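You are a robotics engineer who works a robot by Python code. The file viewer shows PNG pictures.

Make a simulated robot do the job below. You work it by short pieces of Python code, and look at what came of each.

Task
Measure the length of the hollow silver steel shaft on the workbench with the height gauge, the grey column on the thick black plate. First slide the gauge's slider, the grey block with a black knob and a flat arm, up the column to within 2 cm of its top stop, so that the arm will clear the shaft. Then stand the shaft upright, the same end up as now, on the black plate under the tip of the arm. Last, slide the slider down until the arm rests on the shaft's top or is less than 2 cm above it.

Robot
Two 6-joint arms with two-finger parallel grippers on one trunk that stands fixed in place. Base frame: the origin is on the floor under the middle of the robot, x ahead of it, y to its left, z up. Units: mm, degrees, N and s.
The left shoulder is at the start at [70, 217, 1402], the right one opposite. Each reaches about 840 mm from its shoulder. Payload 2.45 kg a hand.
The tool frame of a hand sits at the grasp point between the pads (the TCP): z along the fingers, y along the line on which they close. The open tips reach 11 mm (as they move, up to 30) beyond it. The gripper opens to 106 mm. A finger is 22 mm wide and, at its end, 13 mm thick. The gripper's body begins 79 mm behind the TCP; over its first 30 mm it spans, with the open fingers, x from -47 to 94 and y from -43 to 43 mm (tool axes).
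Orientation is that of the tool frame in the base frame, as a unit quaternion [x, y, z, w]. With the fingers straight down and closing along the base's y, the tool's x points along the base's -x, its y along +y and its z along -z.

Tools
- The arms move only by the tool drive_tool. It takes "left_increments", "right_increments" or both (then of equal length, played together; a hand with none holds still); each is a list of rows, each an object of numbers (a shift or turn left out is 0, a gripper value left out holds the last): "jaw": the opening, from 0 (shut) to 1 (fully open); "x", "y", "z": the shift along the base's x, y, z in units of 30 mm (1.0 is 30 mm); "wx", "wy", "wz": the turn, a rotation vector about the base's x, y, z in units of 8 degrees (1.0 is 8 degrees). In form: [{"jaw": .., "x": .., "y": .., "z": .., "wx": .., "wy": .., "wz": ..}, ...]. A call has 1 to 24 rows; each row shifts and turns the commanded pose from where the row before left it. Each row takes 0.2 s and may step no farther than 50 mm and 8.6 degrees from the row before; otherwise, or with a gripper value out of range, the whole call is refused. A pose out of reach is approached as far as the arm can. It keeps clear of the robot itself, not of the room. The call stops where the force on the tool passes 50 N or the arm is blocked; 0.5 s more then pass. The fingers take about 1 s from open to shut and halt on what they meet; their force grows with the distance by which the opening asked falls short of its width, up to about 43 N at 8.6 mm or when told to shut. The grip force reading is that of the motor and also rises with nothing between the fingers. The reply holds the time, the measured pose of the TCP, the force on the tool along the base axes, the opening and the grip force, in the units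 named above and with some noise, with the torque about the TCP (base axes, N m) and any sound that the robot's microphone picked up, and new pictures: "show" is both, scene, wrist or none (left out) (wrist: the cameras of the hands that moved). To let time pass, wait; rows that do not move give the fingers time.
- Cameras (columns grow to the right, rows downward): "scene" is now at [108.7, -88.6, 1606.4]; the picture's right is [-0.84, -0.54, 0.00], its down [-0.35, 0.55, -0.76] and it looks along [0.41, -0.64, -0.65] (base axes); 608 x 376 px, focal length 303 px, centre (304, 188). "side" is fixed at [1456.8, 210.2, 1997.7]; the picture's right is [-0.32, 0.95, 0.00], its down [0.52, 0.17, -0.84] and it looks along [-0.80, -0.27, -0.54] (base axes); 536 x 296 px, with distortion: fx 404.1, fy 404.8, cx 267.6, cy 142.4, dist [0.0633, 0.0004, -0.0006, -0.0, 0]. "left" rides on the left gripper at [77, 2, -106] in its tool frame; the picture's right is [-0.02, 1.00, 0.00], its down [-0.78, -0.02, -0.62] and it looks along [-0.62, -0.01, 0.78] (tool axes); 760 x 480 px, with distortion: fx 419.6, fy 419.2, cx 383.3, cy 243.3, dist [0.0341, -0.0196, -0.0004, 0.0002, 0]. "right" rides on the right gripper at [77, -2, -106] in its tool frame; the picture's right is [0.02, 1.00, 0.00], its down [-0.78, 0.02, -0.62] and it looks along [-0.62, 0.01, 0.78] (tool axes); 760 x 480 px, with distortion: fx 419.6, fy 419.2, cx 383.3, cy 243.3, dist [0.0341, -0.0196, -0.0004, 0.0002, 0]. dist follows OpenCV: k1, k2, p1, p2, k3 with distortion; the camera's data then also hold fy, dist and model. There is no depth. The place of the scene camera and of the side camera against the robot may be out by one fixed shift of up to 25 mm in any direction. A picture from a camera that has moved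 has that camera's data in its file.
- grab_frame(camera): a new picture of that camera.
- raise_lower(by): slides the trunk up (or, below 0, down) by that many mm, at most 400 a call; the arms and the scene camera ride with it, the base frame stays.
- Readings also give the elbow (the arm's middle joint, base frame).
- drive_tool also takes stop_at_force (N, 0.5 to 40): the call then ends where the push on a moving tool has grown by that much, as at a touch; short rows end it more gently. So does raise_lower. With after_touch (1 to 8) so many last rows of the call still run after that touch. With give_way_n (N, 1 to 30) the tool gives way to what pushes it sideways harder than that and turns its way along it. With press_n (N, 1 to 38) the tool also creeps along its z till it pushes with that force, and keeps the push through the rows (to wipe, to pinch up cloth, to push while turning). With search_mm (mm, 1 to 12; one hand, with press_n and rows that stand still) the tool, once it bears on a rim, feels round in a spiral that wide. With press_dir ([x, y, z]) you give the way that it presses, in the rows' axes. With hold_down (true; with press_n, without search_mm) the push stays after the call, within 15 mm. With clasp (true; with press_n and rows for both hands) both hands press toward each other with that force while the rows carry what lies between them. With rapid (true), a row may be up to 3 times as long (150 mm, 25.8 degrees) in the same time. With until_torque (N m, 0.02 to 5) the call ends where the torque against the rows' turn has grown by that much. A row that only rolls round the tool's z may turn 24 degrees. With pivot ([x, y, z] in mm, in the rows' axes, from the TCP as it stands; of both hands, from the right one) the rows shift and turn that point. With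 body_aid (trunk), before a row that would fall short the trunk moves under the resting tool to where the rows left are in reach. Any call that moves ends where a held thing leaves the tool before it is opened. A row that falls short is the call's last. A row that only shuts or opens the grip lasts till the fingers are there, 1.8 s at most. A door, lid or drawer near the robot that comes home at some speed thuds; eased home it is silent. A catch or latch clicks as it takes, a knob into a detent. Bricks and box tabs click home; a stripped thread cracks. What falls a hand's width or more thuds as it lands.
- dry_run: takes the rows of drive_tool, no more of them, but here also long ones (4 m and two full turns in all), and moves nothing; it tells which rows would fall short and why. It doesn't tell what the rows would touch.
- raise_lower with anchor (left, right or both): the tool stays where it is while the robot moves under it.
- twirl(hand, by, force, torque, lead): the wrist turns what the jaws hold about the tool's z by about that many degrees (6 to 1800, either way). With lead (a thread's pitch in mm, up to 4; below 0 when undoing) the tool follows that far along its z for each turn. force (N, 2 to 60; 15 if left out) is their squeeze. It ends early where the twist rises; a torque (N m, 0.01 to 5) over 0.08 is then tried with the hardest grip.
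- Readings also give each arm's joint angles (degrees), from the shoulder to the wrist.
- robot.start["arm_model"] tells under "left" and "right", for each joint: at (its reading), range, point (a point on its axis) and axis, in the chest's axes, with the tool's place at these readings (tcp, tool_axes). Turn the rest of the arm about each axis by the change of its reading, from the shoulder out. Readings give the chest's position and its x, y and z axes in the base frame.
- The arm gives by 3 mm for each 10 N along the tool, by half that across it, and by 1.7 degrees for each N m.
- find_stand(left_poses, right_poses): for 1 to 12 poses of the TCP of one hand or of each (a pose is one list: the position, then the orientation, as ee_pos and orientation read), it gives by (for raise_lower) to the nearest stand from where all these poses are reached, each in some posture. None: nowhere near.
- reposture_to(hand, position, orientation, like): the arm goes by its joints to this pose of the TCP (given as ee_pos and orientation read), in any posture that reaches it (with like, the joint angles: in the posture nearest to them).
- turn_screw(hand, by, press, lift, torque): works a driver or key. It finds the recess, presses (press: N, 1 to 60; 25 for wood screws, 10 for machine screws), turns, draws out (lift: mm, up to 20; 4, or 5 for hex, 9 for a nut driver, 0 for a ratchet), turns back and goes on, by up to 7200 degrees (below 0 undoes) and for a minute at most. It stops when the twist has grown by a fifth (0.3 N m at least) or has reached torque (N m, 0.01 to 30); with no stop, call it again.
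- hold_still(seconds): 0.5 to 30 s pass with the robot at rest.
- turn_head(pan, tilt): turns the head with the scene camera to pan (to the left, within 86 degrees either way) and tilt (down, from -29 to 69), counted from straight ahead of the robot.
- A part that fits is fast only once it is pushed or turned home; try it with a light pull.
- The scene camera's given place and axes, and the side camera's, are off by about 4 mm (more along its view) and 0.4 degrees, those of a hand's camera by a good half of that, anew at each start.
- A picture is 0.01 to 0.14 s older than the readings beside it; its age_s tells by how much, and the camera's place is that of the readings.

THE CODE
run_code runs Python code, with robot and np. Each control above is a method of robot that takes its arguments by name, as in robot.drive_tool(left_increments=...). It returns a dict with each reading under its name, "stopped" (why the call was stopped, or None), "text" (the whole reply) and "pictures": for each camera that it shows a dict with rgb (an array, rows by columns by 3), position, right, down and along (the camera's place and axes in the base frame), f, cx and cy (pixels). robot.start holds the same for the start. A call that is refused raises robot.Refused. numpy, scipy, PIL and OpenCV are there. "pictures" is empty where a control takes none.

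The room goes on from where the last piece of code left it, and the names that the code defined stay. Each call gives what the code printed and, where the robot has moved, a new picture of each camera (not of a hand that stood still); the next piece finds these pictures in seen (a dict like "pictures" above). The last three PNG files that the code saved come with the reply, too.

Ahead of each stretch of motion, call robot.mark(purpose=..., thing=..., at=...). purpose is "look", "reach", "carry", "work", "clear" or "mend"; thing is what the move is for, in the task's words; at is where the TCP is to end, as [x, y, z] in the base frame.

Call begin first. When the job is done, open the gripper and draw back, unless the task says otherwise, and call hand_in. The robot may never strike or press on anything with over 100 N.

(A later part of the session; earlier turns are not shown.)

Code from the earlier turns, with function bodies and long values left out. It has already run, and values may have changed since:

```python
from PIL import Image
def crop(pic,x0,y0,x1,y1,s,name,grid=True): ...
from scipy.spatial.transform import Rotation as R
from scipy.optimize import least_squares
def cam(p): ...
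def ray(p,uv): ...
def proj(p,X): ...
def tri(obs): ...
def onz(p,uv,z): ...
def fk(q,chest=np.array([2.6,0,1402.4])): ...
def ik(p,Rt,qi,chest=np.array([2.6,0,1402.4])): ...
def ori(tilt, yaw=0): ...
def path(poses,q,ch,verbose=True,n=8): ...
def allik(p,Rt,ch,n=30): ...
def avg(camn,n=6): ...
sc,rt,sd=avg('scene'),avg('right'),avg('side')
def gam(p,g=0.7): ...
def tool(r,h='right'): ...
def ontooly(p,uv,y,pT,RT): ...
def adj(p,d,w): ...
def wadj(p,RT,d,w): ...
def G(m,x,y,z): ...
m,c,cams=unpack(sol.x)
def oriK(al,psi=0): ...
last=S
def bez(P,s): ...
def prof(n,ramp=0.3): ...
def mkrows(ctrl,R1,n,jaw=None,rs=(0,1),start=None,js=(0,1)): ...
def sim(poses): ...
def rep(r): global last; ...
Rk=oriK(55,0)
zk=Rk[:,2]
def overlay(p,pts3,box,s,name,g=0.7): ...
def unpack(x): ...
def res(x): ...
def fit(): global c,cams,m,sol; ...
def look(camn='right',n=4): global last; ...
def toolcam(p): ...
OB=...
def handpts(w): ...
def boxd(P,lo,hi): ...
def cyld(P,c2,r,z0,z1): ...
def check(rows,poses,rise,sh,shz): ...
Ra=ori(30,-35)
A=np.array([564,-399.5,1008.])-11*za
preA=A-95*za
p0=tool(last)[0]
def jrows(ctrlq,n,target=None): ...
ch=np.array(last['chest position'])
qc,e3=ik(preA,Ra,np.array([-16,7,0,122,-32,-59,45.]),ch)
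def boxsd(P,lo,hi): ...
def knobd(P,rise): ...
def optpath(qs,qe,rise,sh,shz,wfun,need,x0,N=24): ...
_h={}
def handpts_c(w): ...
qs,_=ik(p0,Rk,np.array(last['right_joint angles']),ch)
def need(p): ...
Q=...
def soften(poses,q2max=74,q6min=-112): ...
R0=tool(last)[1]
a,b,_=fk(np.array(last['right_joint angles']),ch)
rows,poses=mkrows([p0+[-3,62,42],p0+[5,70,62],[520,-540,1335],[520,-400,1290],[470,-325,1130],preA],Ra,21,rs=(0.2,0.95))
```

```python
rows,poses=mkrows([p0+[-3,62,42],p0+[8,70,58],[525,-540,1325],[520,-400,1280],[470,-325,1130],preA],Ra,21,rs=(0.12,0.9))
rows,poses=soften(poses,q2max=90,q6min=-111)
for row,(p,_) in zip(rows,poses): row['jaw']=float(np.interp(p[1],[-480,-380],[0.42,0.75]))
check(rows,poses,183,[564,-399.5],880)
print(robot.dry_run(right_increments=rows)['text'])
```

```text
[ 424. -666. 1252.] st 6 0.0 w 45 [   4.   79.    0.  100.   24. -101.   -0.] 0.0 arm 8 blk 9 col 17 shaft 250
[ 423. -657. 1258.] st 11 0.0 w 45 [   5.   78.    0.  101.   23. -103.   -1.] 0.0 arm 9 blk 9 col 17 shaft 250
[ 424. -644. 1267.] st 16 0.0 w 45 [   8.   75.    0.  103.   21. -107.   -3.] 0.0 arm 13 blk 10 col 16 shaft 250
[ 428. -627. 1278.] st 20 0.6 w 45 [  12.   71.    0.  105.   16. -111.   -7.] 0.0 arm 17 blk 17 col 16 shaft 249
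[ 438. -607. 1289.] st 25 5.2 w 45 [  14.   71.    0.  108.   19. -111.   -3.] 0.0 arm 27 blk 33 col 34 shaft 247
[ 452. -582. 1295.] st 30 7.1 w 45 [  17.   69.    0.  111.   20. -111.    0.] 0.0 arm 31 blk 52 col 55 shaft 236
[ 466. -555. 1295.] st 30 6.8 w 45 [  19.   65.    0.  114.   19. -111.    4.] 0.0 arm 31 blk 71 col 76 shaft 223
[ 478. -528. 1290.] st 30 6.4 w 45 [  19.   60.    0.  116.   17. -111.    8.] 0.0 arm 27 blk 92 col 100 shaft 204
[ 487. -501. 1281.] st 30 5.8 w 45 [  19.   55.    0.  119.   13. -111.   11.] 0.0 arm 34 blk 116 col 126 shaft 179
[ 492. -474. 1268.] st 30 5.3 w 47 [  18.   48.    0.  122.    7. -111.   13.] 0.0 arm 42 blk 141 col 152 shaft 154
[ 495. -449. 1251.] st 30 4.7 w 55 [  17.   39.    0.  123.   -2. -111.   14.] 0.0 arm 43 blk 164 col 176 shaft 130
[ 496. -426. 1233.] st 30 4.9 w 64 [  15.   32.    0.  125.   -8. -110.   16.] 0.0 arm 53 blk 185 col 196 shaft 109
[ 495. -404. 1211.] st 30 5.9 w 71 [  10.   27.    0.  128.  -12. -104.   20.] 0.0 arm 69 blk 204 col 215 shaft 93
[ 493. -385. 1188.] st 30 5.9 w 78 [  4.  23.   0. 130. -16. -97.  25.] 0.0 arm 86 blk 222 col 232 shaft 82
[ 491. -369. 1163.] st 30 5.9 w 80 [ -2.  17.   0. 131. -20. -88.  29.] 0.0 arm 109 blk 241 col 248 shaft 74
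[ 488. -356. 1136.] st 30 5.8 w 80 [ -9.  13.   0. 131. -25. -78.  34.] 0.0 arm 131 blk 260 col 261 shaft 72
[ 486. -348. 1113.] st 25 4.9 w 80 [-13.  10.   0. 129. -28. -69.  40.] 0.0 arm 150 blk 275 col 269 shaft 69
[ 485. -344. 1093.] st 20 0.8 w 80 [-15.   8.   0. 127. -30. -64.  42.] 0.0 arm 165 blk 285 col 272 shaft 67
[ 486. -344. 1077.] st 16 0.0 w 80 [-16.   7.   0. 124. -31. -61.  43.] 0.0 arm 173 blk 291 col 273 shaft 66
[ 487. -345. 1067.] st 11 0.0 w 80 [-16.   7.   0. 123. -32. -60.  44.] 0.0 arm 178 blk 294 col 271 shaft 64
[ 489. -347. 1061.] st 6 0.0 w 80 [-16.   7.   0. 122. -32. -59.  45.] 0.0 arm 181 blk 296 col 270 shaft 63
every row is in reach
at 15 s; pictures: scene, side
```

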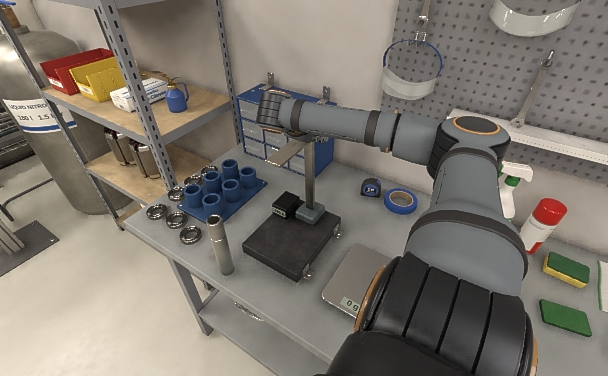

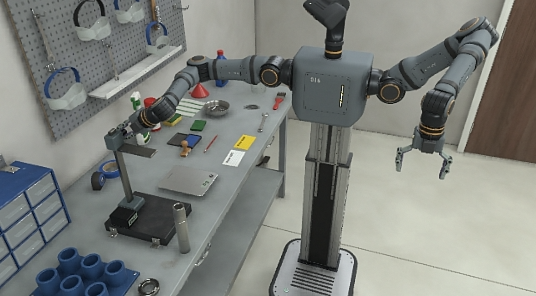

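```python
robot.mark(purpose="clear",thing="gauge's slider",at=(p0+[4,44,30]).round(0).tolist())
r=robot.drive_tool(right_increments=[dict(jaw=0.42)]);rep(r)
```

```text
stopped: None | pos [424.2, -669.6, 1249.3] q [-0.003, 0.886, -0.463, 0.0] F [-2.5, 0.4, 0.5] T [-0.01, -0.02, -0.06] w 44.3 g 0.6 J [-1.1, 85.7, 0.0, 99.2, 30.8, -97.2, 5.4] chest [2.4, -0.7, 1402.0]
["right joints allow a turn about the tool's z of: [170.0, -180.0]"]
at 16 s; pictures: scene, right, side
```

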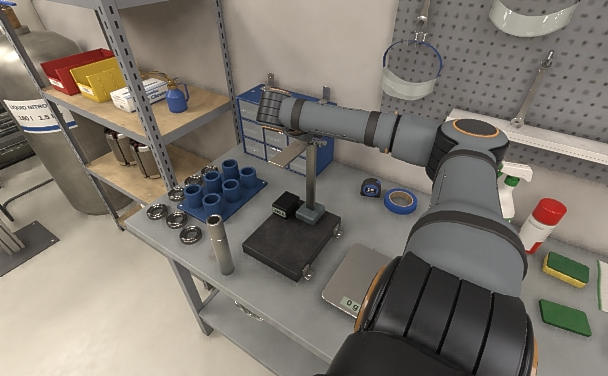

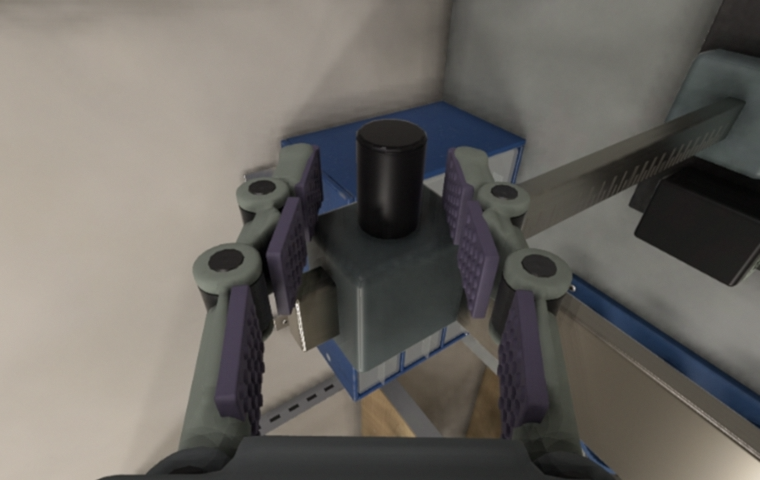

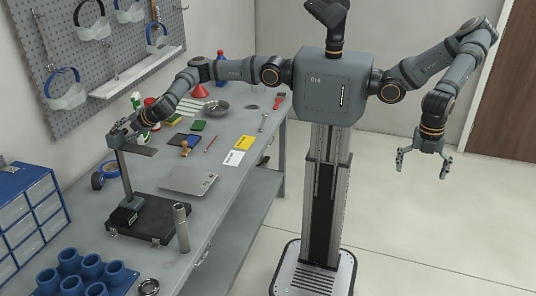

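```python
r3,_=look();pT3,RT3=toolcam(r3);print(pT3.round(1),tool(last)[0])
def slider_pts(m,rise):
    return [f(m)+[0,0,rise] for f,o in OB[6:16]]+[G(m,x,y,m['zc']) for x in(-15,15) for y in(-7,7)]
w3=wadj(r3,RT3,c[15:18],c[18:21])
overlay(w3,slider_pts(m,183),(200,90,600,420),3,'a.png')
def fitslider(w,obs,rise0):
    def f(x): return np.concatenate([proj(w,OB[i][0](m)+[x[0],x[1],x[2]])[0]-uv for i,uv in obs])
    s=least_squares(f,[0,0,rise0]);print(s.x.round(1),s.fun.round(1));return s.x
fitslider(w3,[(14,(391,133)),(15,(388,219)),(8,(360,278)),(9,(361.5,369))],183)
```

```text
[ 423.2 -670.3 1250.9] [ 424.2 -669.6 1249.3]
[ -7.8  -4.6 180.9] [ 0.1  0.   0.   2.3 -0.2 -3.1  0.1  1.4]
at 16 s; pictures: a.png
```

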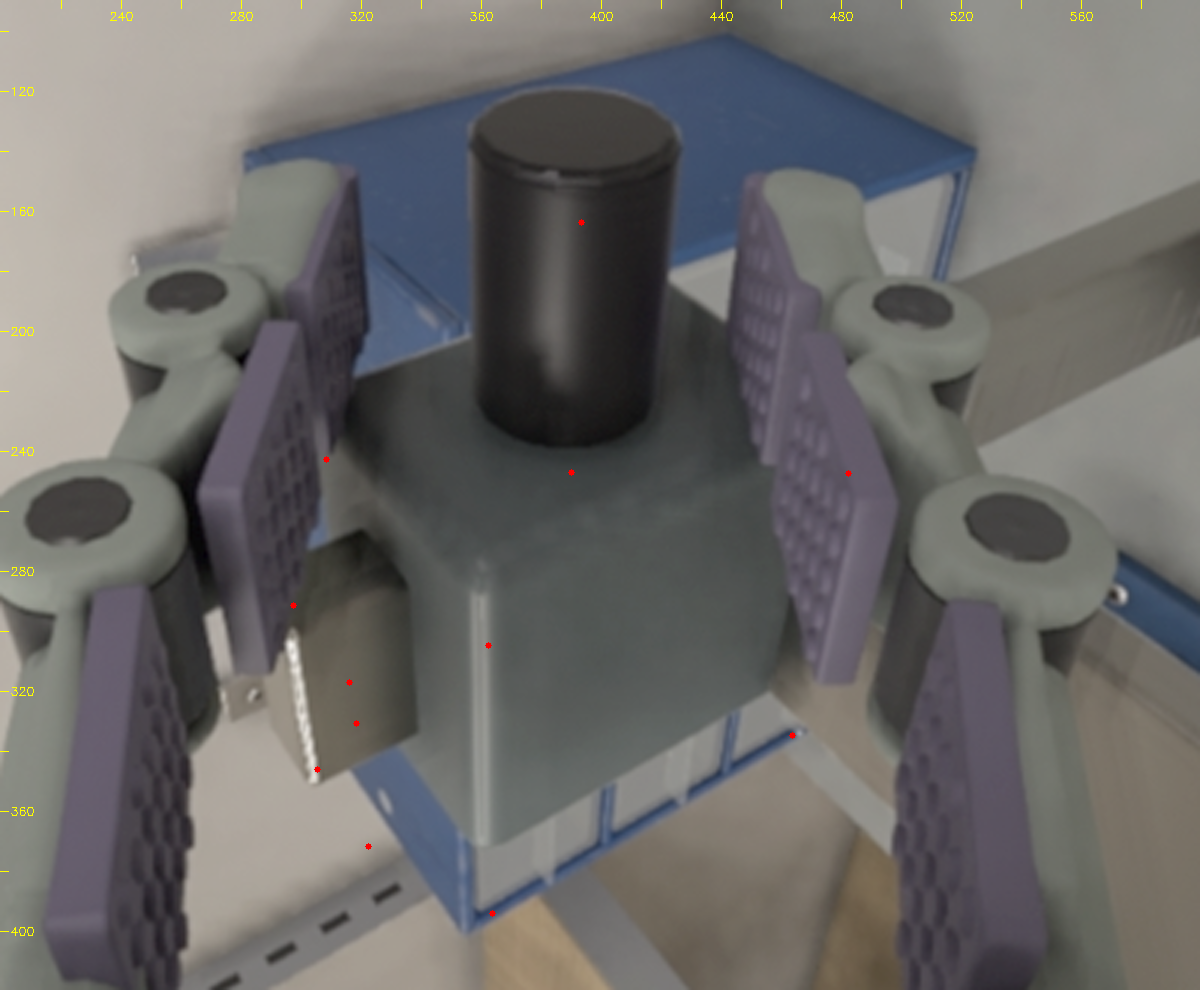

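```python
sd3,_=look('side',6);sc3,_=look('scene',6)
def two(pa,pb,box,s,name):
    crop(gam(pa),*box,s,'t1.png');crop(gam(pb),*box,s,'t2.png')
    Image.fromarray(np.hstack([np.array(Image.open('t1.png')),np.array(Image.open('t2.png'))])).save(name)
two(sd,sd3,(95,115,200,255),7,'a.png')
two(sc,sc3,(235,100,350,290),6,'b.png')
overlay(w3,[f(m) for f,o in OB[:6]]+[G(m,x,y,z) for x in(-15,15) for y in(-7,7) for z in (940,1000,1100)],(500,20,760,320),4,'c.png')
```

```text
at 16 s; pictures: t2.png, b.png, c.png
```

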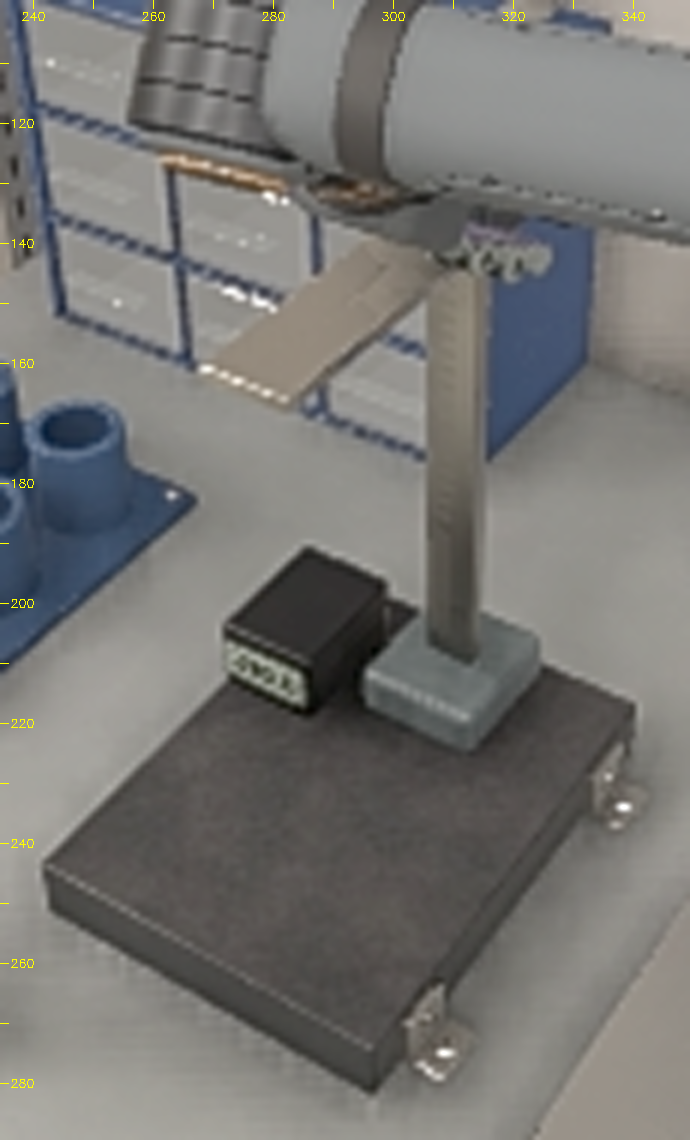

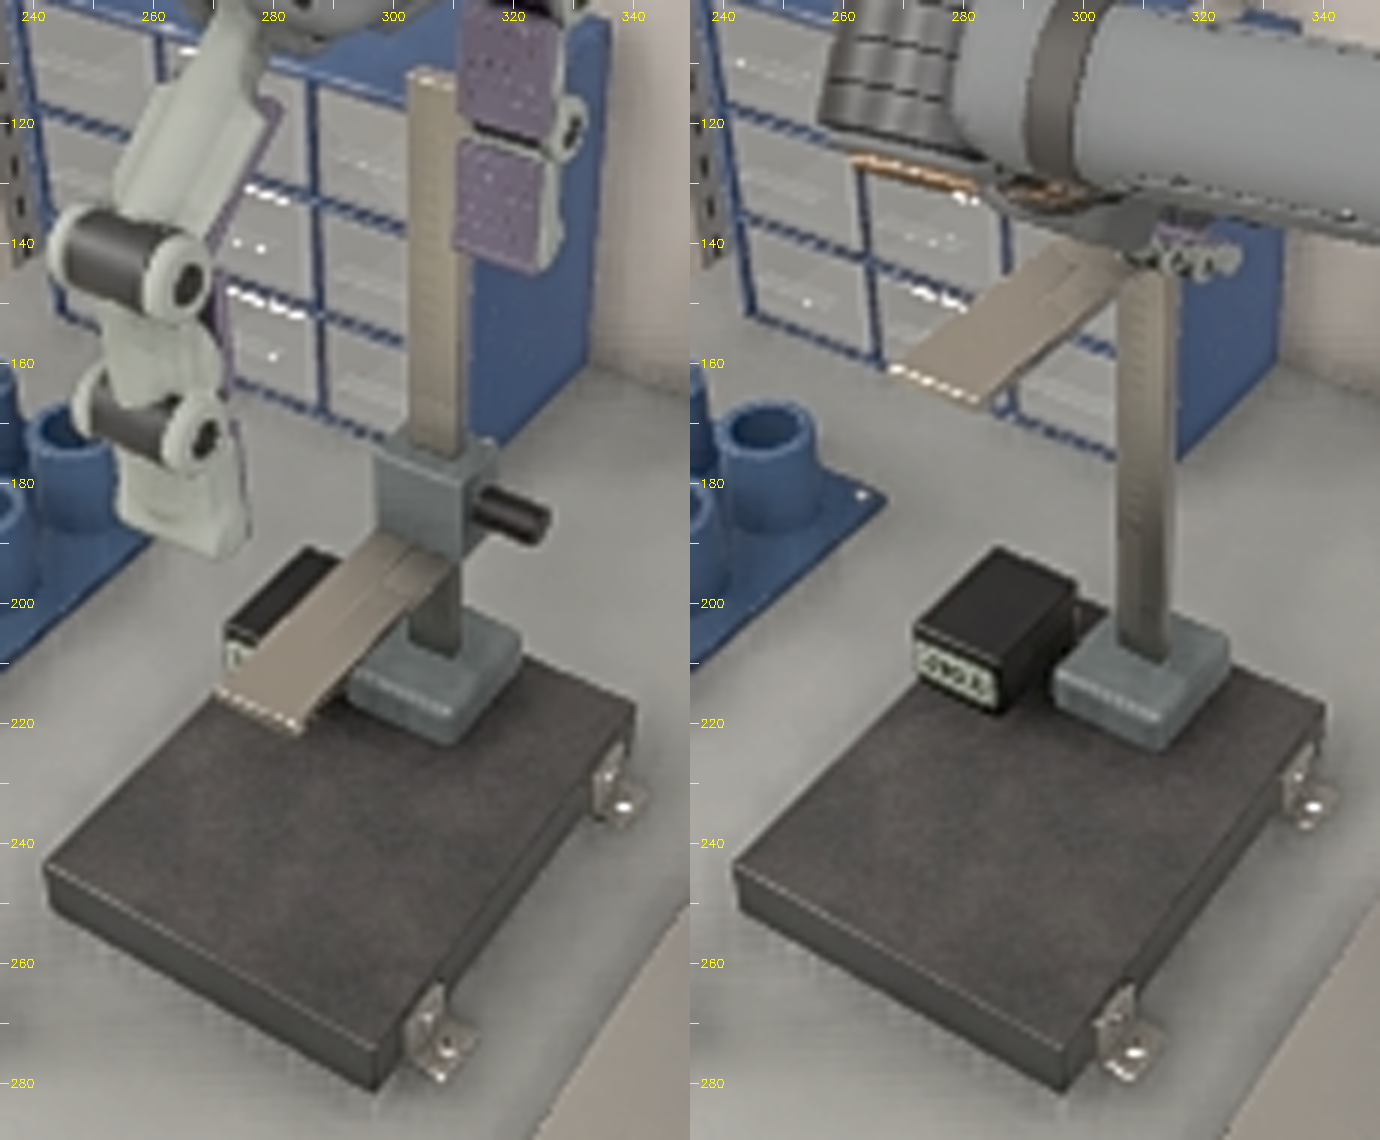

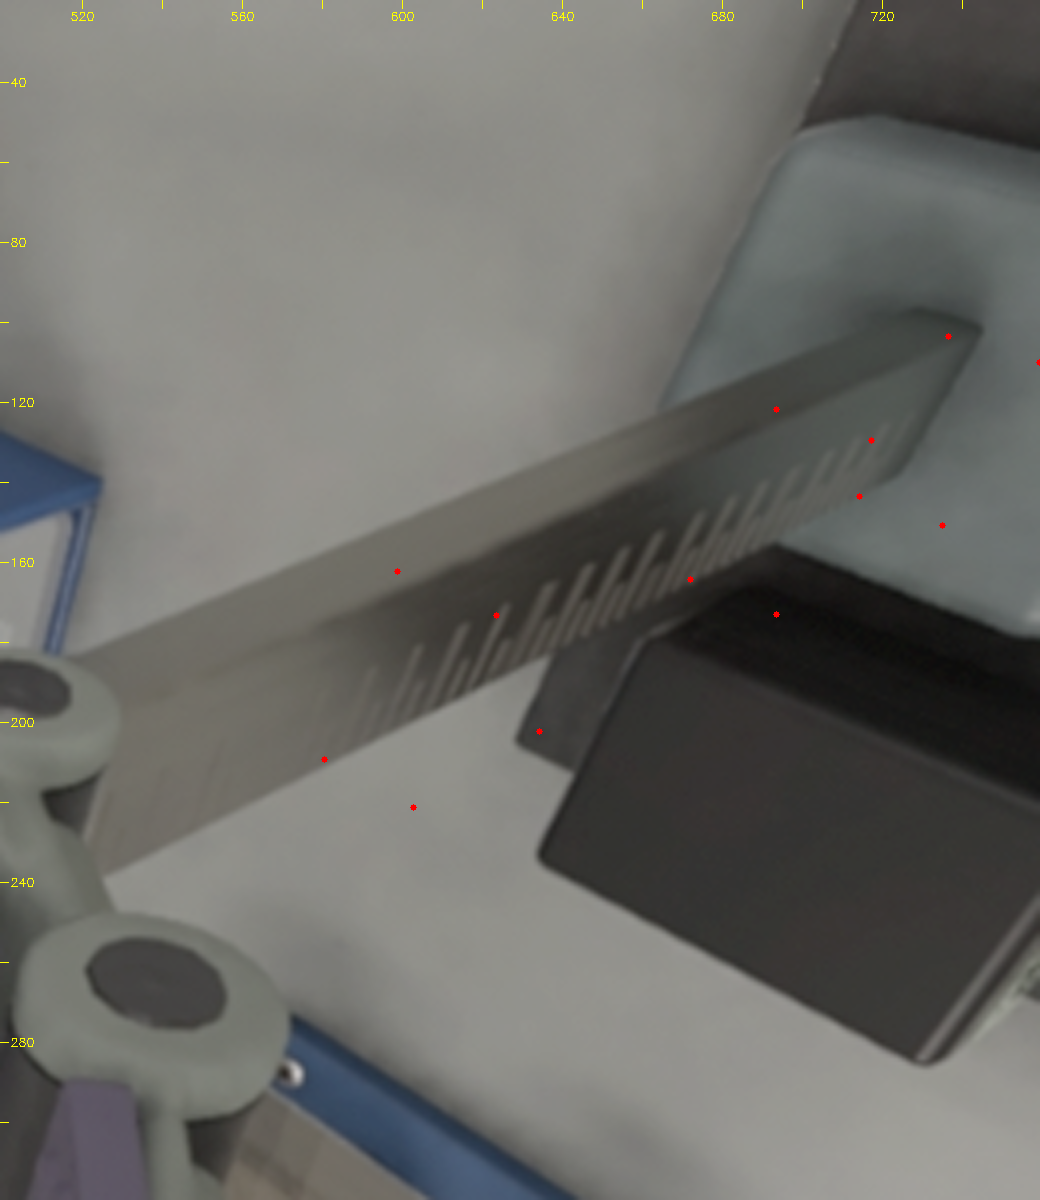

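View /workdir/runs/start0/a.png

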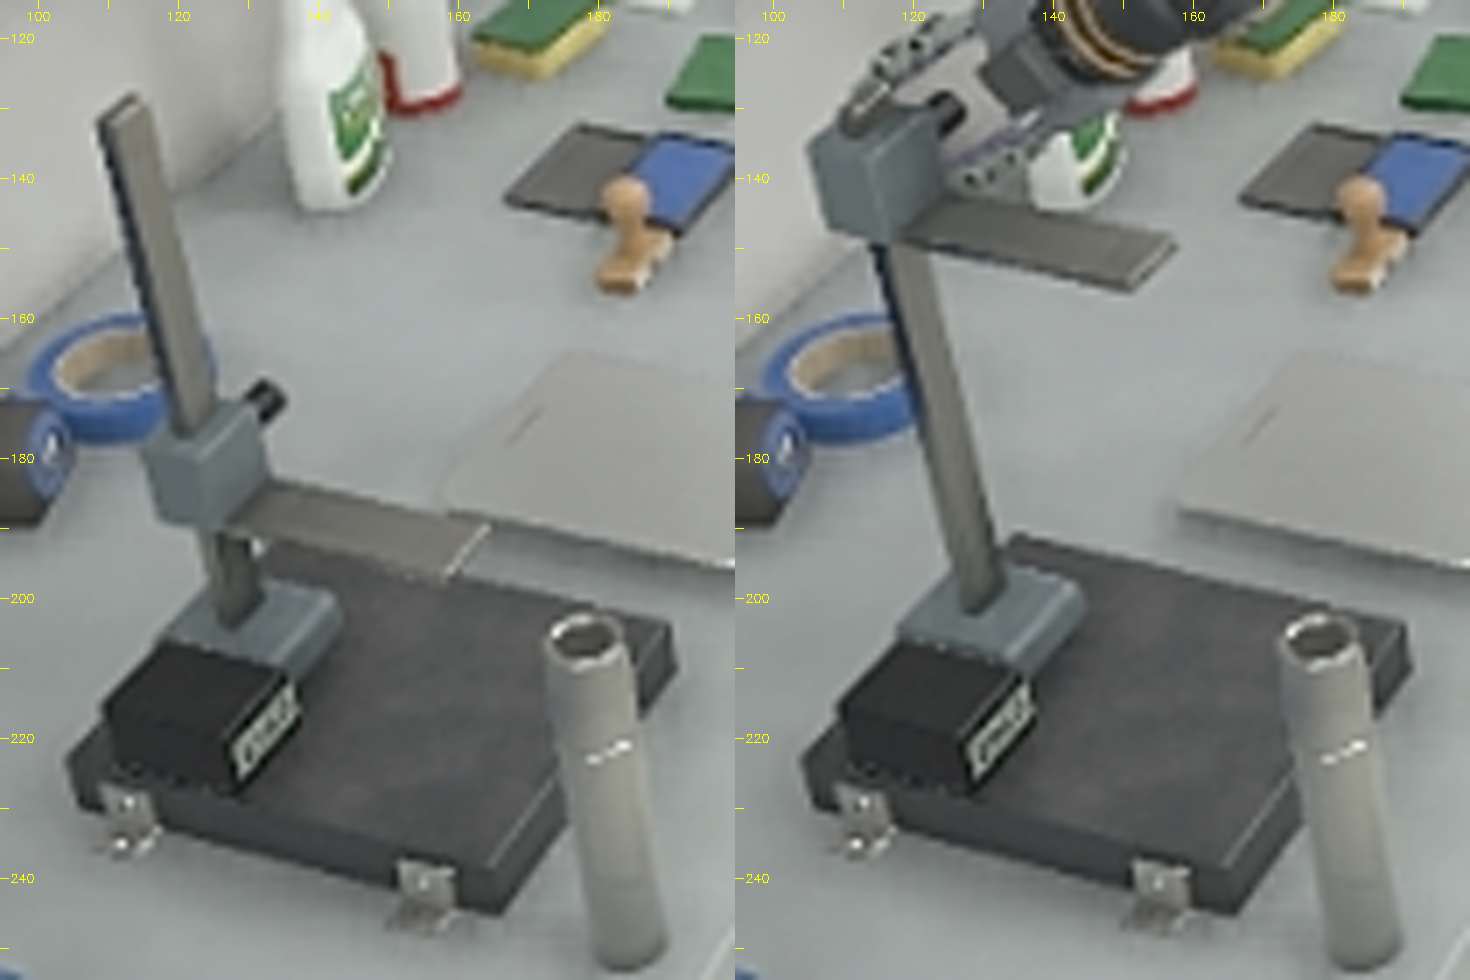

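```python
csc=adj(sc3,c[0:3]+c[3:6],c[6:9]);csd=adj(sd3,c[0:3]+c[9:12],c[12:15])
B0=np.array([m['cx'],m['cy'],m['zp']])
def gp(X,x,rise=0):
    return B0+R.from_rotvec(np.radians(x[3:6])).apply(X+[0,0,rise]-B0)+x[:3]
# base features: located in the start pictures
bf=onz(cams['sc'],(308.7,223.5),m['zp']);bc=onz(cams['sc'],(310,209),m['zp']+27);bs=onz(cams['sd'],(143.3,202.5),m['zp']+22)
print(bf,bc,bs)
ob=[(csc,OB[6][0](m),1,(267.3,160.8),.6),(csc,OB[7][0](m),1,(282.5,166.8),.6),(csd,OB[6][0](m),1,(151.1,155.6),.6),(csd,OB[7][0](m),1,(157.6,149.2),.6),
(csd,OB[9][0](m),1,(112.1,136.6),.6),(csd,OB[11][0](m),1,(104.9,134.9),.6),(csc,bf,0,(311.5,224.3),.6),(csc,bc,0,(312.7,209.7),.6),(csd,bs,0,(144.3,201),.6)]+[(w3,OB[i][0](m),1,uv,4) for i,uv in [(14,(391,133)),(15,(388,219)),(8,(360,278)),(9,(361.5,369))]]
def f(x): return np.concatenate([(proj(p,gp(X,x,x[6]*k))[0]-uv)/s for p,X,k,uv,s in ob])
s=least_squares(f,[0,0,0,0,0,0,181]);print(s.x.round(1),np.sqrt(np.diag(np.linalg.inv(s.jac.T@s.jac))).round(1),s.fun.round(1))
gx=s.x
print('tip',gp(G(m,0,m['al'],m['za']),gx,gx[6]).round(1),'knob',gp(G(m,-41,0,m['zk']),gx,gx[6]).round(1))
crop(gam(sc3,1),265,195,295,225,24,'a.png')
print([np.round(robot.hold_still(seconds=0.5)[k],2).tolist() for k in('right_force',)])
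```

```text
[ 442.93012844 -646.83862199  914.73249086] [ 459.38874883 -681.15629531  941.73249086] [ 443.05287416 -636.10665406  936.73249086]
[-9.400e+00 -5.300e+00 -1.900e+00 -4.000e-01  1.000e-01 -9.000e-01
  1.827e+02] [1.4 1.7 2.  0.3 0.3 0.5 2.3] [ 0.9 -1.2  0.  -1.4 -0.8 -0.9 -0.3 -1.2  2.2  0.5 -0.8  0.1  0.5 -0.2
  0.9 -0.  -1.2  0.5  1.2  0.1  0.8  0.8  1.  -0.1  0.6  0.7]
tip [ 462.9 -528.3 1214.6] knob [ 418.7 -681.9 1238.5]
[[-2.8, 0.3, -0.3]]
at 17 s; pictures: scene, side, a.png
```

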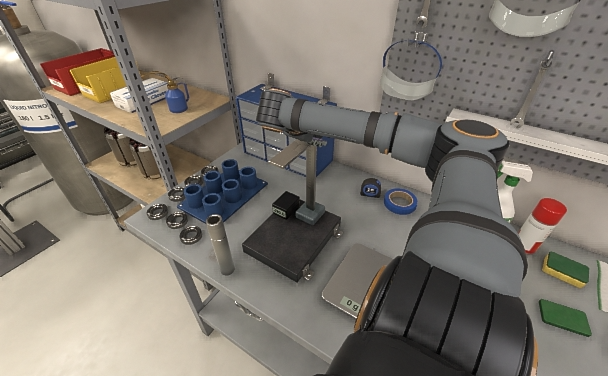

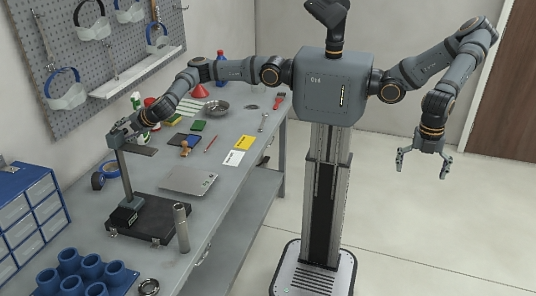

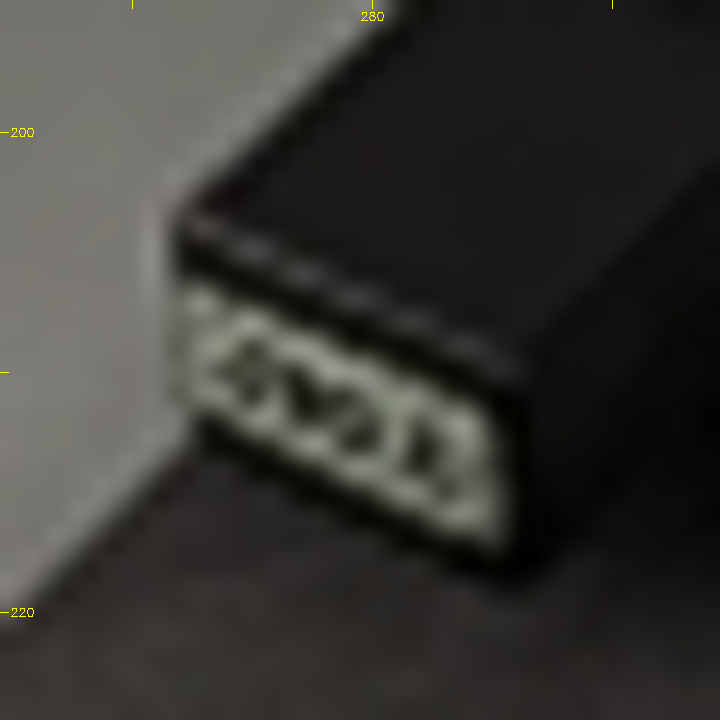

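```python
BX=dict(arm=([439,-666,1029],[484,-528,1035]),blk=([435.5,-702,1029],[484.5,-665,1081]),col=([444,-691,900],[476,-676,1275]))
def check(rows,poses,rise,sh,shz):
    q=np.array(last['right_joint angles']);ch=np.array(last['chest position']);w=last['right_width'];up=np.array([0,0,rise])
    for row,(p,Rt) in zip(rows,poses):
        w=row.get('jaw',w/106)*106;P=handpts(w)@Rt.T+p
        q,e=ik(p+[-2.5,0,2],Rt,q,ch)
        st=30*np.linalg.norm([row.get(k,0) for k in'xyz']);an=8*np.linalg.norm([row.get('w'+k,0) for k in'xyz'])
        print(p.round(0),'st',round(st),round(an,1),'w',round(w),q.round(0),round(e,1),'arm',round(boxsd(P,BX['arm'][0]+up,BX['arm'][1]+up)),'blk',round(boxsd(P,BX['blk'][0]+up,BX['blk'][1]+up)),'col',round(boxsd(P,*BX['col'])),'shaft',round(cyld(P,np.array(sh),18,shz,shz+206)))
def torows(poses):
    pp,Rp=tool(last);rows=[]
    for p,Rt in poses:
        d=(p-pp)/30;w=np.degrees(R.from_matrix(Rt@Rp.T).as_rotvec())/8
        rows.append({k:float(v) for k,v in zip(('x','y','z','wx','wy','wz'),np.r_[d,w])});pp,Rp=p,Rt
    return rows
p0,R0=tool(last)
Re=oriK(55,-3.5)
first=[(p0+[-3,0.5,0.3],oriK(55,-1.7)),(p0+[-7,2,1.5],Re)]
rows,poses=mkrows([p0+[-12,68,44],p0+[0,80,60],[525,-540,1330],[520,-400,1280],[470,-325,1130],preA],Ra,21,rs=(0.12,0.9),start=first[-1])
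_,poses=soften(poses,q2max=90,q6min=-111.5)
poses=first+poses;rows=torows(poses)
for row,(p,_) in zip(rows,poses): row['jaw']=float(np.interp(p[1],[-480,-380],[0.42,0.75]))
check(rows,poses,181,[564,-399.5],880)
print(robot.dry_run(right_increments=rows)['text'])
```

```text
[ 421. -669. 1250.] st 3 1.9 w 45 [   3.   80.    0.   99.   25. -102.    1.] 0.0 arm 2 blk 4 col 12 shaft 251
[ 417. -668. 1251.] st 4 1.8 w 45 [   6.   77.    0.   98.   22. -105.   -2.] 0.0 arm 6 blk 8 col 16 shaft 251
[ 417. -663. 1254.] st 6 0.0 w 45 [   7.   77.    0.   99.   22. -106.   -2.] 0.0 arm 7 blk 9 col 16 shaft 251
[ 416. -654. 1260.] st 11 0.0 w 45 [   8.   76.    0.  101.   21. -108.   -2.] 0.0 arm 11 blk 10 col 17 shaft 251
[ 417. -641. 1269.] st 16 0.1 w 45 [  10.   74.    0.  103.   19. -111.   -4.] 0.0 arm 15 blk 13 col 18 shaft 251
[ 420. -624. 1280.] st 20 2.7 w 45 [   9.   78.    0.  106.   24. -111.   -0.] 0.0 arm 20 blk 21 col 22 shaft 252
[ 430. -603. 1291.] st 25 5.1 w 45 [  10.   79.    0.  110.   27. -111.    3.] 0.0 arm 30 blk 40 col 41 shaft 250
[ 445. -578. 1298.] st 30 7.2 w 45 [  14.   75.    0.  112.   27. -111.    6.] 0.0 arm 35 blk 60 col 62 shaft 240
[ 461. -552. 1299.] st 30 7.0 w 45 [  17.   70.    0.  115.   25. -111.    9.] 0.0 arm 36 blk 78 col 83 shaft 226
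[ 474. -526. 1294.] st 30 6.5 w 45 [  19.   64.    0.  117.   22. -112.   12.] 0.0 arm 33 blk 99 col 107 shaft 207
[ 484. -499. 1284.] st 30 5.9 w 45 [  19.   59.    0.  120.   18. -112.   15.] 0.0 arm 42 blk 122 col 132 shaft 182
[ 490. -473. 1270.] st 30 5.2 w 47 [  18.   51.    0.  122.   12. -112.   17.] 0.0 arm 47 blk 147 col 158 shaft 157
[ 494. -448. 1254.] st 30 4.6 w 56 [  17.   42.    0.  124.    1. -112.   16.] 0.0 arm 48 blk 169 col 181 shaft 132
[ 495. -425. 1234.] st 30 4.6 w 64 [  16.   33.    0.  125.   -7. -112.   16.] 0.0 arm 58 blk 190 col 201 shaft 111
[ 495. -404. 1213.] st 30 5.9 w 71 [  11.   29.    0.  128.  -10. -107.   21.] 0.0 arm 72 blk 209 col 220 shaft 94
[ 493. -385. 1189.] st 30 6.0 w 78 [  5.  24.   0. 130. -15. -99.  26.] 0.0 arm 89 blk 226 col 237 shaft 83
[ 490. -369. 1164.] st 30 6.0 w 80 [ -2.  19.   0. 132. -19. -90.  30.] 0.0 arm 111 blk 244 col 252 shaft 75
[ 488. -356. 1137.] st 30 5.9 w 80 [ -9.  14.   0. 131. -24. -79.  35.] 0.0 arm 133 blk 263 col 265 shaft 72
[ 486. -348. 1113.] st 25 5.0 w 80 [-14.  11.   0. 130. -27. -70.  41.] 0.0 arm 152 blk 279 col 273 shaft 69
[ 485. -344. 1093.] st 20 0.8 w 80 [-16.   9.   0. 128. -29. -65.  42.] 0.0 arm 165 blk 288 col 276 shaft 67
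[ 486. -344. 1077.] st 16 0.0 w 80 [-16.   8.   0. 125. -31. -62.  43.] 0.0 arm 174 blk 294 col 277 shaft 66
[ 487. -345. 1067.] st 11 0.0 w 80 [-17.   8.   0. 124. -31. -60.  45.] 0.0 arm 179 blk 297 col 275 shaft 64
[ 489. -347. 1061.] st 6 0.0 w 80 [-17.   8.   0. 123. -31. -60.  45.] 0.0 arm 181 blk 298 col 274 shaft 63
every row is in reach
at 17 s; pictures: scene, side
```

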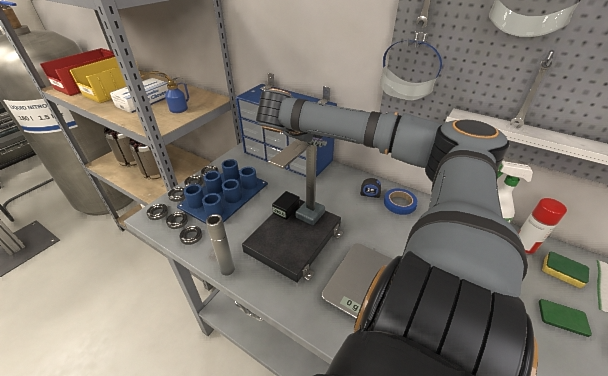

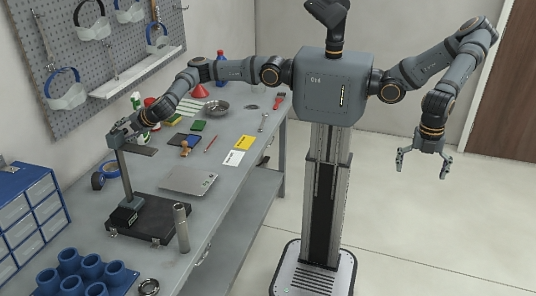

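```python
robot.mark(purpose="clear",thing="gauge's slider",at=poses[4][0].round(0).tolist())
r=robot.drive_tool(right_increments=rows[:5]);rep(r)
```

```text
stopped: None | pos [416.3, -641.1, 1268.3] q [0.015, 0.887, -0.461, -0.027] F [-0.1, -0.2, -0.2] T [-0.02, -0.02, 0.01] w 44.3 g 0.0 J [9.2, 75.1, 0.0, 102.9, 20.5, -110.8, -2.8] chest [2.7, 0.4, 1402.2]
["right joints allow a turn about the tool's z of: [170.0, -170.0]"]
at 19 s; pictures: scene, right, side
```

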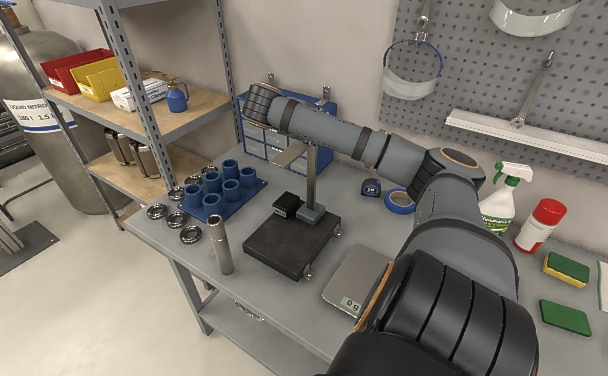

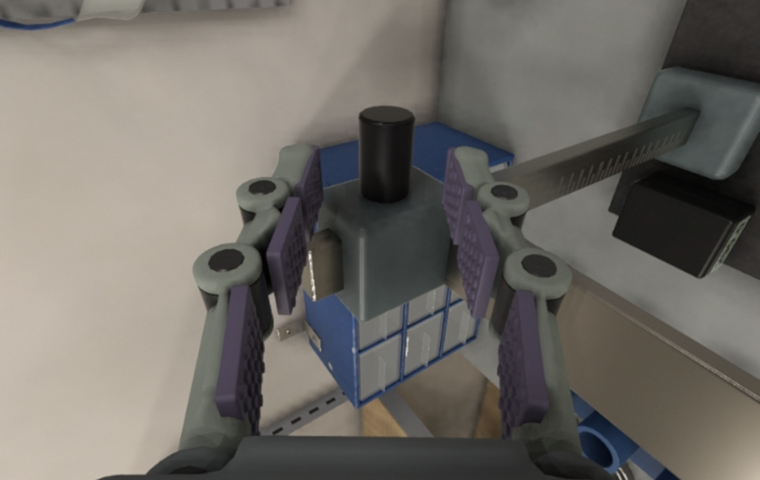

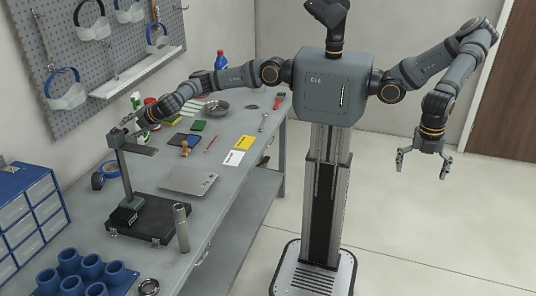

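```python
r4,_=look();pT4,RT4=toolcam(r4);w4=wadj(r4,RT4,c[15:18],c[18:21])
sd4,_=look('side',6);sc4,_=look('scene',6)
spts=[gp(f(m),gx,gx[6]) for f,o in OB[6:16]]
overlay(w4,spts,(290,90,490,330),4,'a.png')
overlay(adj(sd4,c[0:3]+c[9:12],c[12:15]),spts,(95,115,175,225),9,'b.png')
overlay(adj(sc4,c[0:3]+c[3:6],c[6:9]),spts,(255,130,345,230),9,'c.png')
rest=poses[5:]
```

```text
at 19 s; pictures: a.png, b.png, c.png
```

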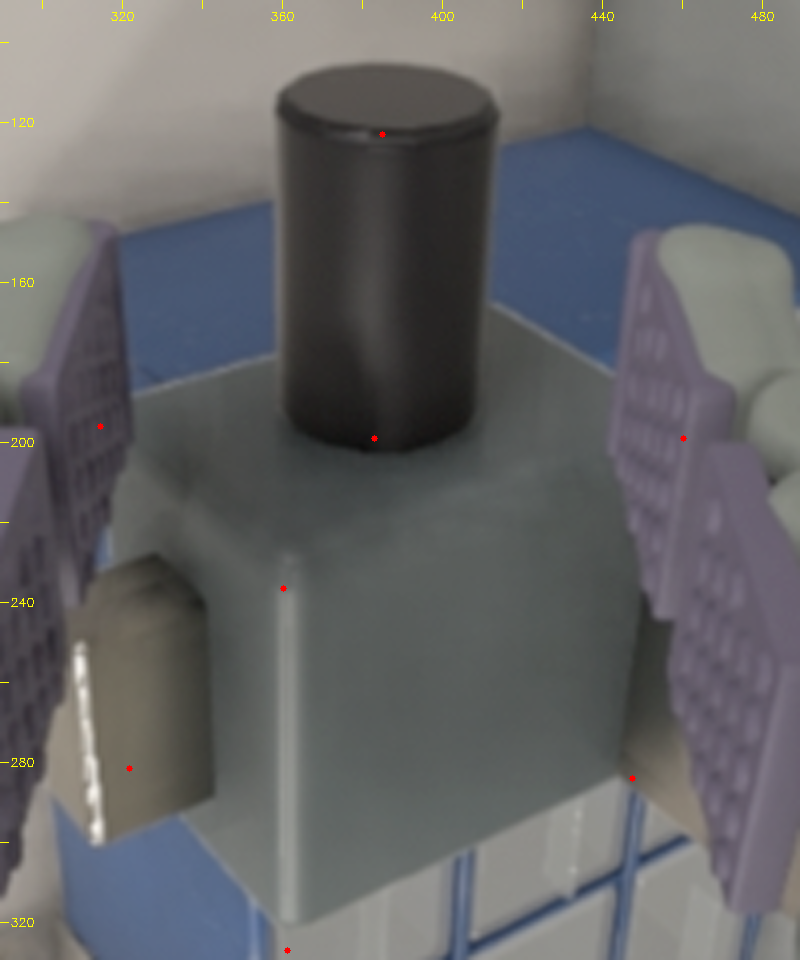

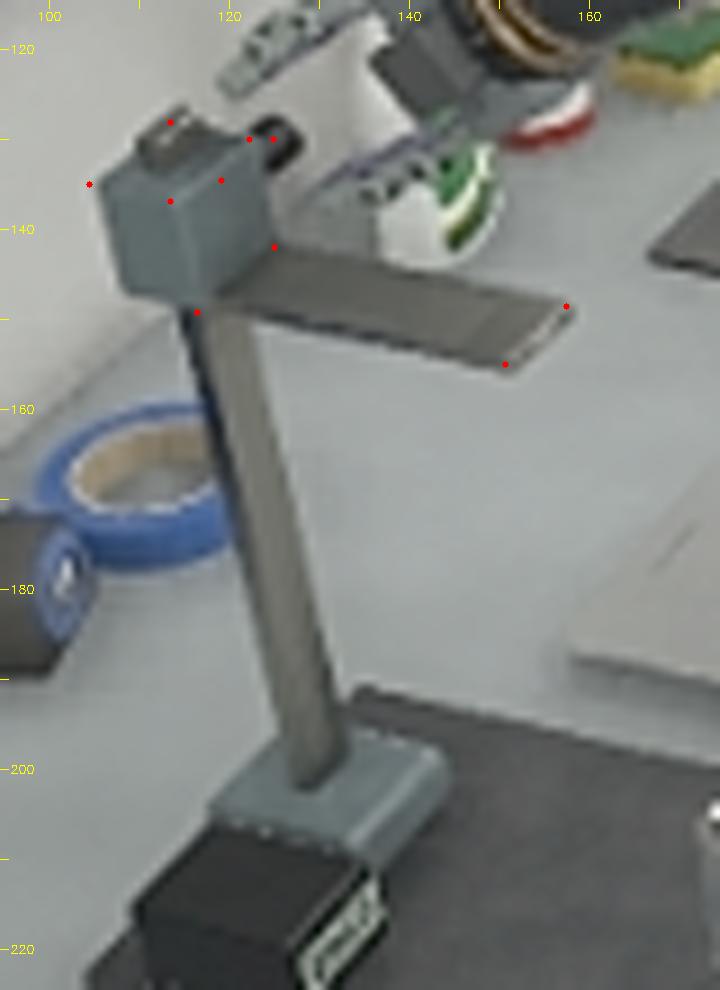

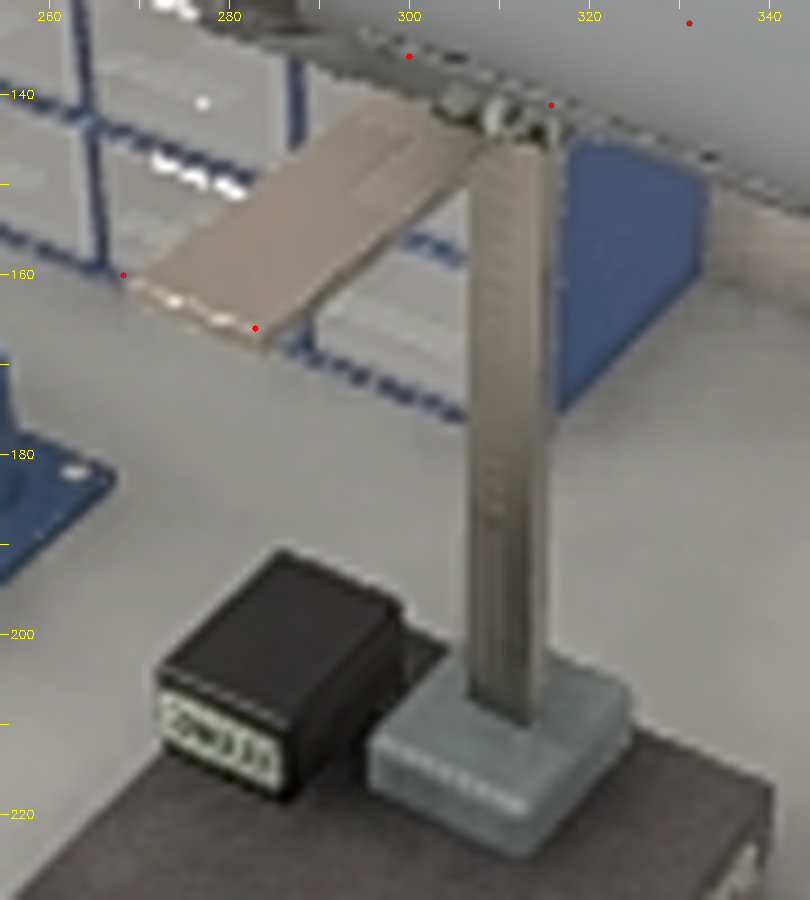

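```python
gx=np.array([-11,-3,0,0,0,-1.0,181])
for k in BX: BX[k]=(np.array(BX[k][0])+[-3,1,0],np.array(BX[k][1])+[-3,1,0])
p0,R0=tool(last)
rows,poses=mkrows([p0+[4,28,18],[525,-540,1325],[520,-400,1280],[470,-325,1130],preA],Ra,20,rs=(0.06,0.9))
rows,poses=soften(poses,q2max=90,q6min=-112.3)
for row,(p,_) in zip(rows,poses): row['jaw']=float(np.interp(p[1],[-480,-380],[0.42,0.75]))
check(rows,poses,181,[564,-399.5],880)
print(robot.dry_run(right_increments=rows)['text'])
```

```text
[ 418. -636. 1271.] st 6 0.2 w 45 [  11.   73.    0.  103.   19. -112.   -5.] 0.0 arm 13 blk 12 col 14 shaft 251
[ 423. -628. 1276.] st 11 1.8 w 45 [  11.   73.    0.  105.   19. -112.   -5.] 0.0 arm 15 blk 16 col 14 shaft 249
[ 431. -616. 1281.] st 16 2.8 w 45 [  13.   72.    0.  106.   18. -112.   -4.] 0.0 arm 20 blk 25 col 25 shaft 248
[ 443. -599. 1286.] st 21 4.9 w 45 [  15.   70.    0.  108.   18. -112.   -2.] 0.0 arm 24 blk 37 col 39 shaft 239
[ 456. -578. 1289.] st 26 5.9 w 45 [  18.   67.    0.  110.   18. -112.    0.] 0.0 arm 27 blk 54 col 57 shaft 228
[ 470. -552. 1289.] st 29 6.5 w 45 [  19.   63.    0.  113.   17. -112.    4.] 0.0 arm 27 blk 74 col 80 shaft 215
[ 481. -525. 1285.] st 29 6.1 w 45 [  20.   58.    0.  116.   15. -113.    7.] 0.0 arm 25 blk 97 col 106 shaft 197
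[ 489. -498. 1277.] st 29 5.6 w 45 [  20.   53.    0.  119.   11. -113.   11.] 0.0 arm 39 blk 122 col 132 shaft 173
[ 494. -472. 1265.] st 29 5.0 w 47 [  19.   46.    0.  121.    5. -113.   13.] 0.0 arm 43 blk 147 col 158 shaft 150
[ 497. -447. 1249.] st 29 4.5 w 56 [  18.   38.    0.  123.   -3. -113.   13.] 0.0 arm 46 blk 170 col 182 shaft 127
[ 497. -423. 1231.] st 29 4.8 w 64 [  16.   32.    0.  124.   -8. -112.   15.] 0.0 arm 58 blk 190 col 202 shaft 108
[ 496. -402. 1211.] st 29 5.8 w 72 [  11.   28.    0.  128.  -11. -107.   20.] 0.0 arm 73 blk 209 col 221 shaft 92
[ 494. -384. 1188.] st 29 5.8 w 78 [   5.   23.    0.  130.  -15. -100.   25.] 0.0 arm 89 blk 226 col 237 shaft 82
[ 491. -368. 1164.] st 29 5.8 w 80 [ -2.  19.   0. 131. -19. -91.  29.] 0.0 arm 111 blk 244 col 252 shaft 75
[ 488. -355. 1137.] st 29 5.8 w 80 [ -8.  14.   0. 131. -24. -80.  34.] 0.0 arm 132 blk 262 col 264 shaft 72
[ 486. -348. 1113.] st 26 5.1 w 80 [-14.  11.   0. 130. -27. -71.  40.] 0.0 arm 151 blk 278 col 272 shaft 69
[ 485. -344. 1093.] st 21 1.6 w 80 [-16.   9.   0. 128. -29. -65.  43.] 0.0 arm 164 blk 287 col 275 shaft 67
[ 486. -344. 1077.] st 16 0.0 w 80 [-16.   9.   0. 125. -31. -62.  44.] 0.0 arm 173 blk 293 col 276 shaft 66
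[ 487. -345. 1067.] st 11 0.0 w 80 [-17.   9.   0. 124. -31. -61.  45.] 0.0 arm 178 blk 296 col 274 shaft 64
[ 489. -347. 1061.] st 6 0.0 w 80 [-17.   9.   0. 123. -31. -60.  46.] 0.0 arm 180 blk 297 col 273 shaft 63
every row is in reach
at 19 s; pictures: scene, side
```

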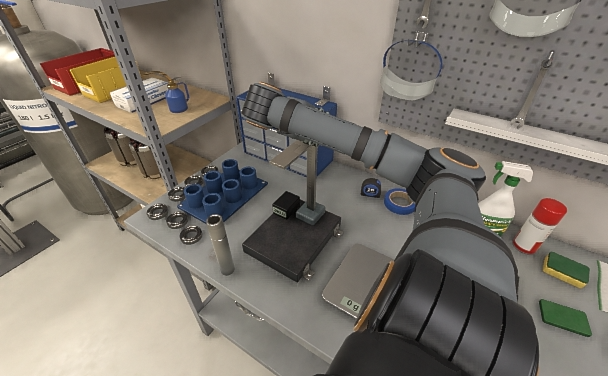

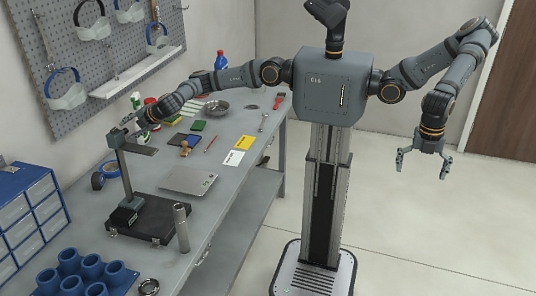

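```python
rows,poses=mkrows([p0+[-3,40,24],[522,-540,1325],[520,-400,1280],[470,-325,1130],preA],Ra,20,rs=(0.07,0.9))
rows,poses=soften(poses,q2max=90,q6min=-112.3)
for row,(p,_) in zip(rows,poses): row['jaw']=float(np.interp(p[1],[-480,-380],[0.42,0.75]))
t=robot.dry_run(right_increments=rows)['text'];print(t)
if t.startswith('every row'):
    robot.mark(purpose="reach",thing="hollow silver steel shaft",at=A.round(0).tolist())
    r=robot.drive_tool(right_increments=rows);rep(r)
```

```text
every row is in reach
stopped: None | pos [488.0, -346.3, 1061.7] q [0.263, 0.825, -0.152, 0.477] F [-0.5, 0.2, 0.0] T [-0.04, 0.02, -0.01] w 79.7 g 0.0 J [-16.3, 8.5, 0.0, 122.5, -31.7, -59.8, 45.8] chest [2.2, -0.1, 1402.0]
["right joints allow a turn about the tool's z of: [120.0, -210.0]"]
at 24 s; pictures: scene, right, side
```

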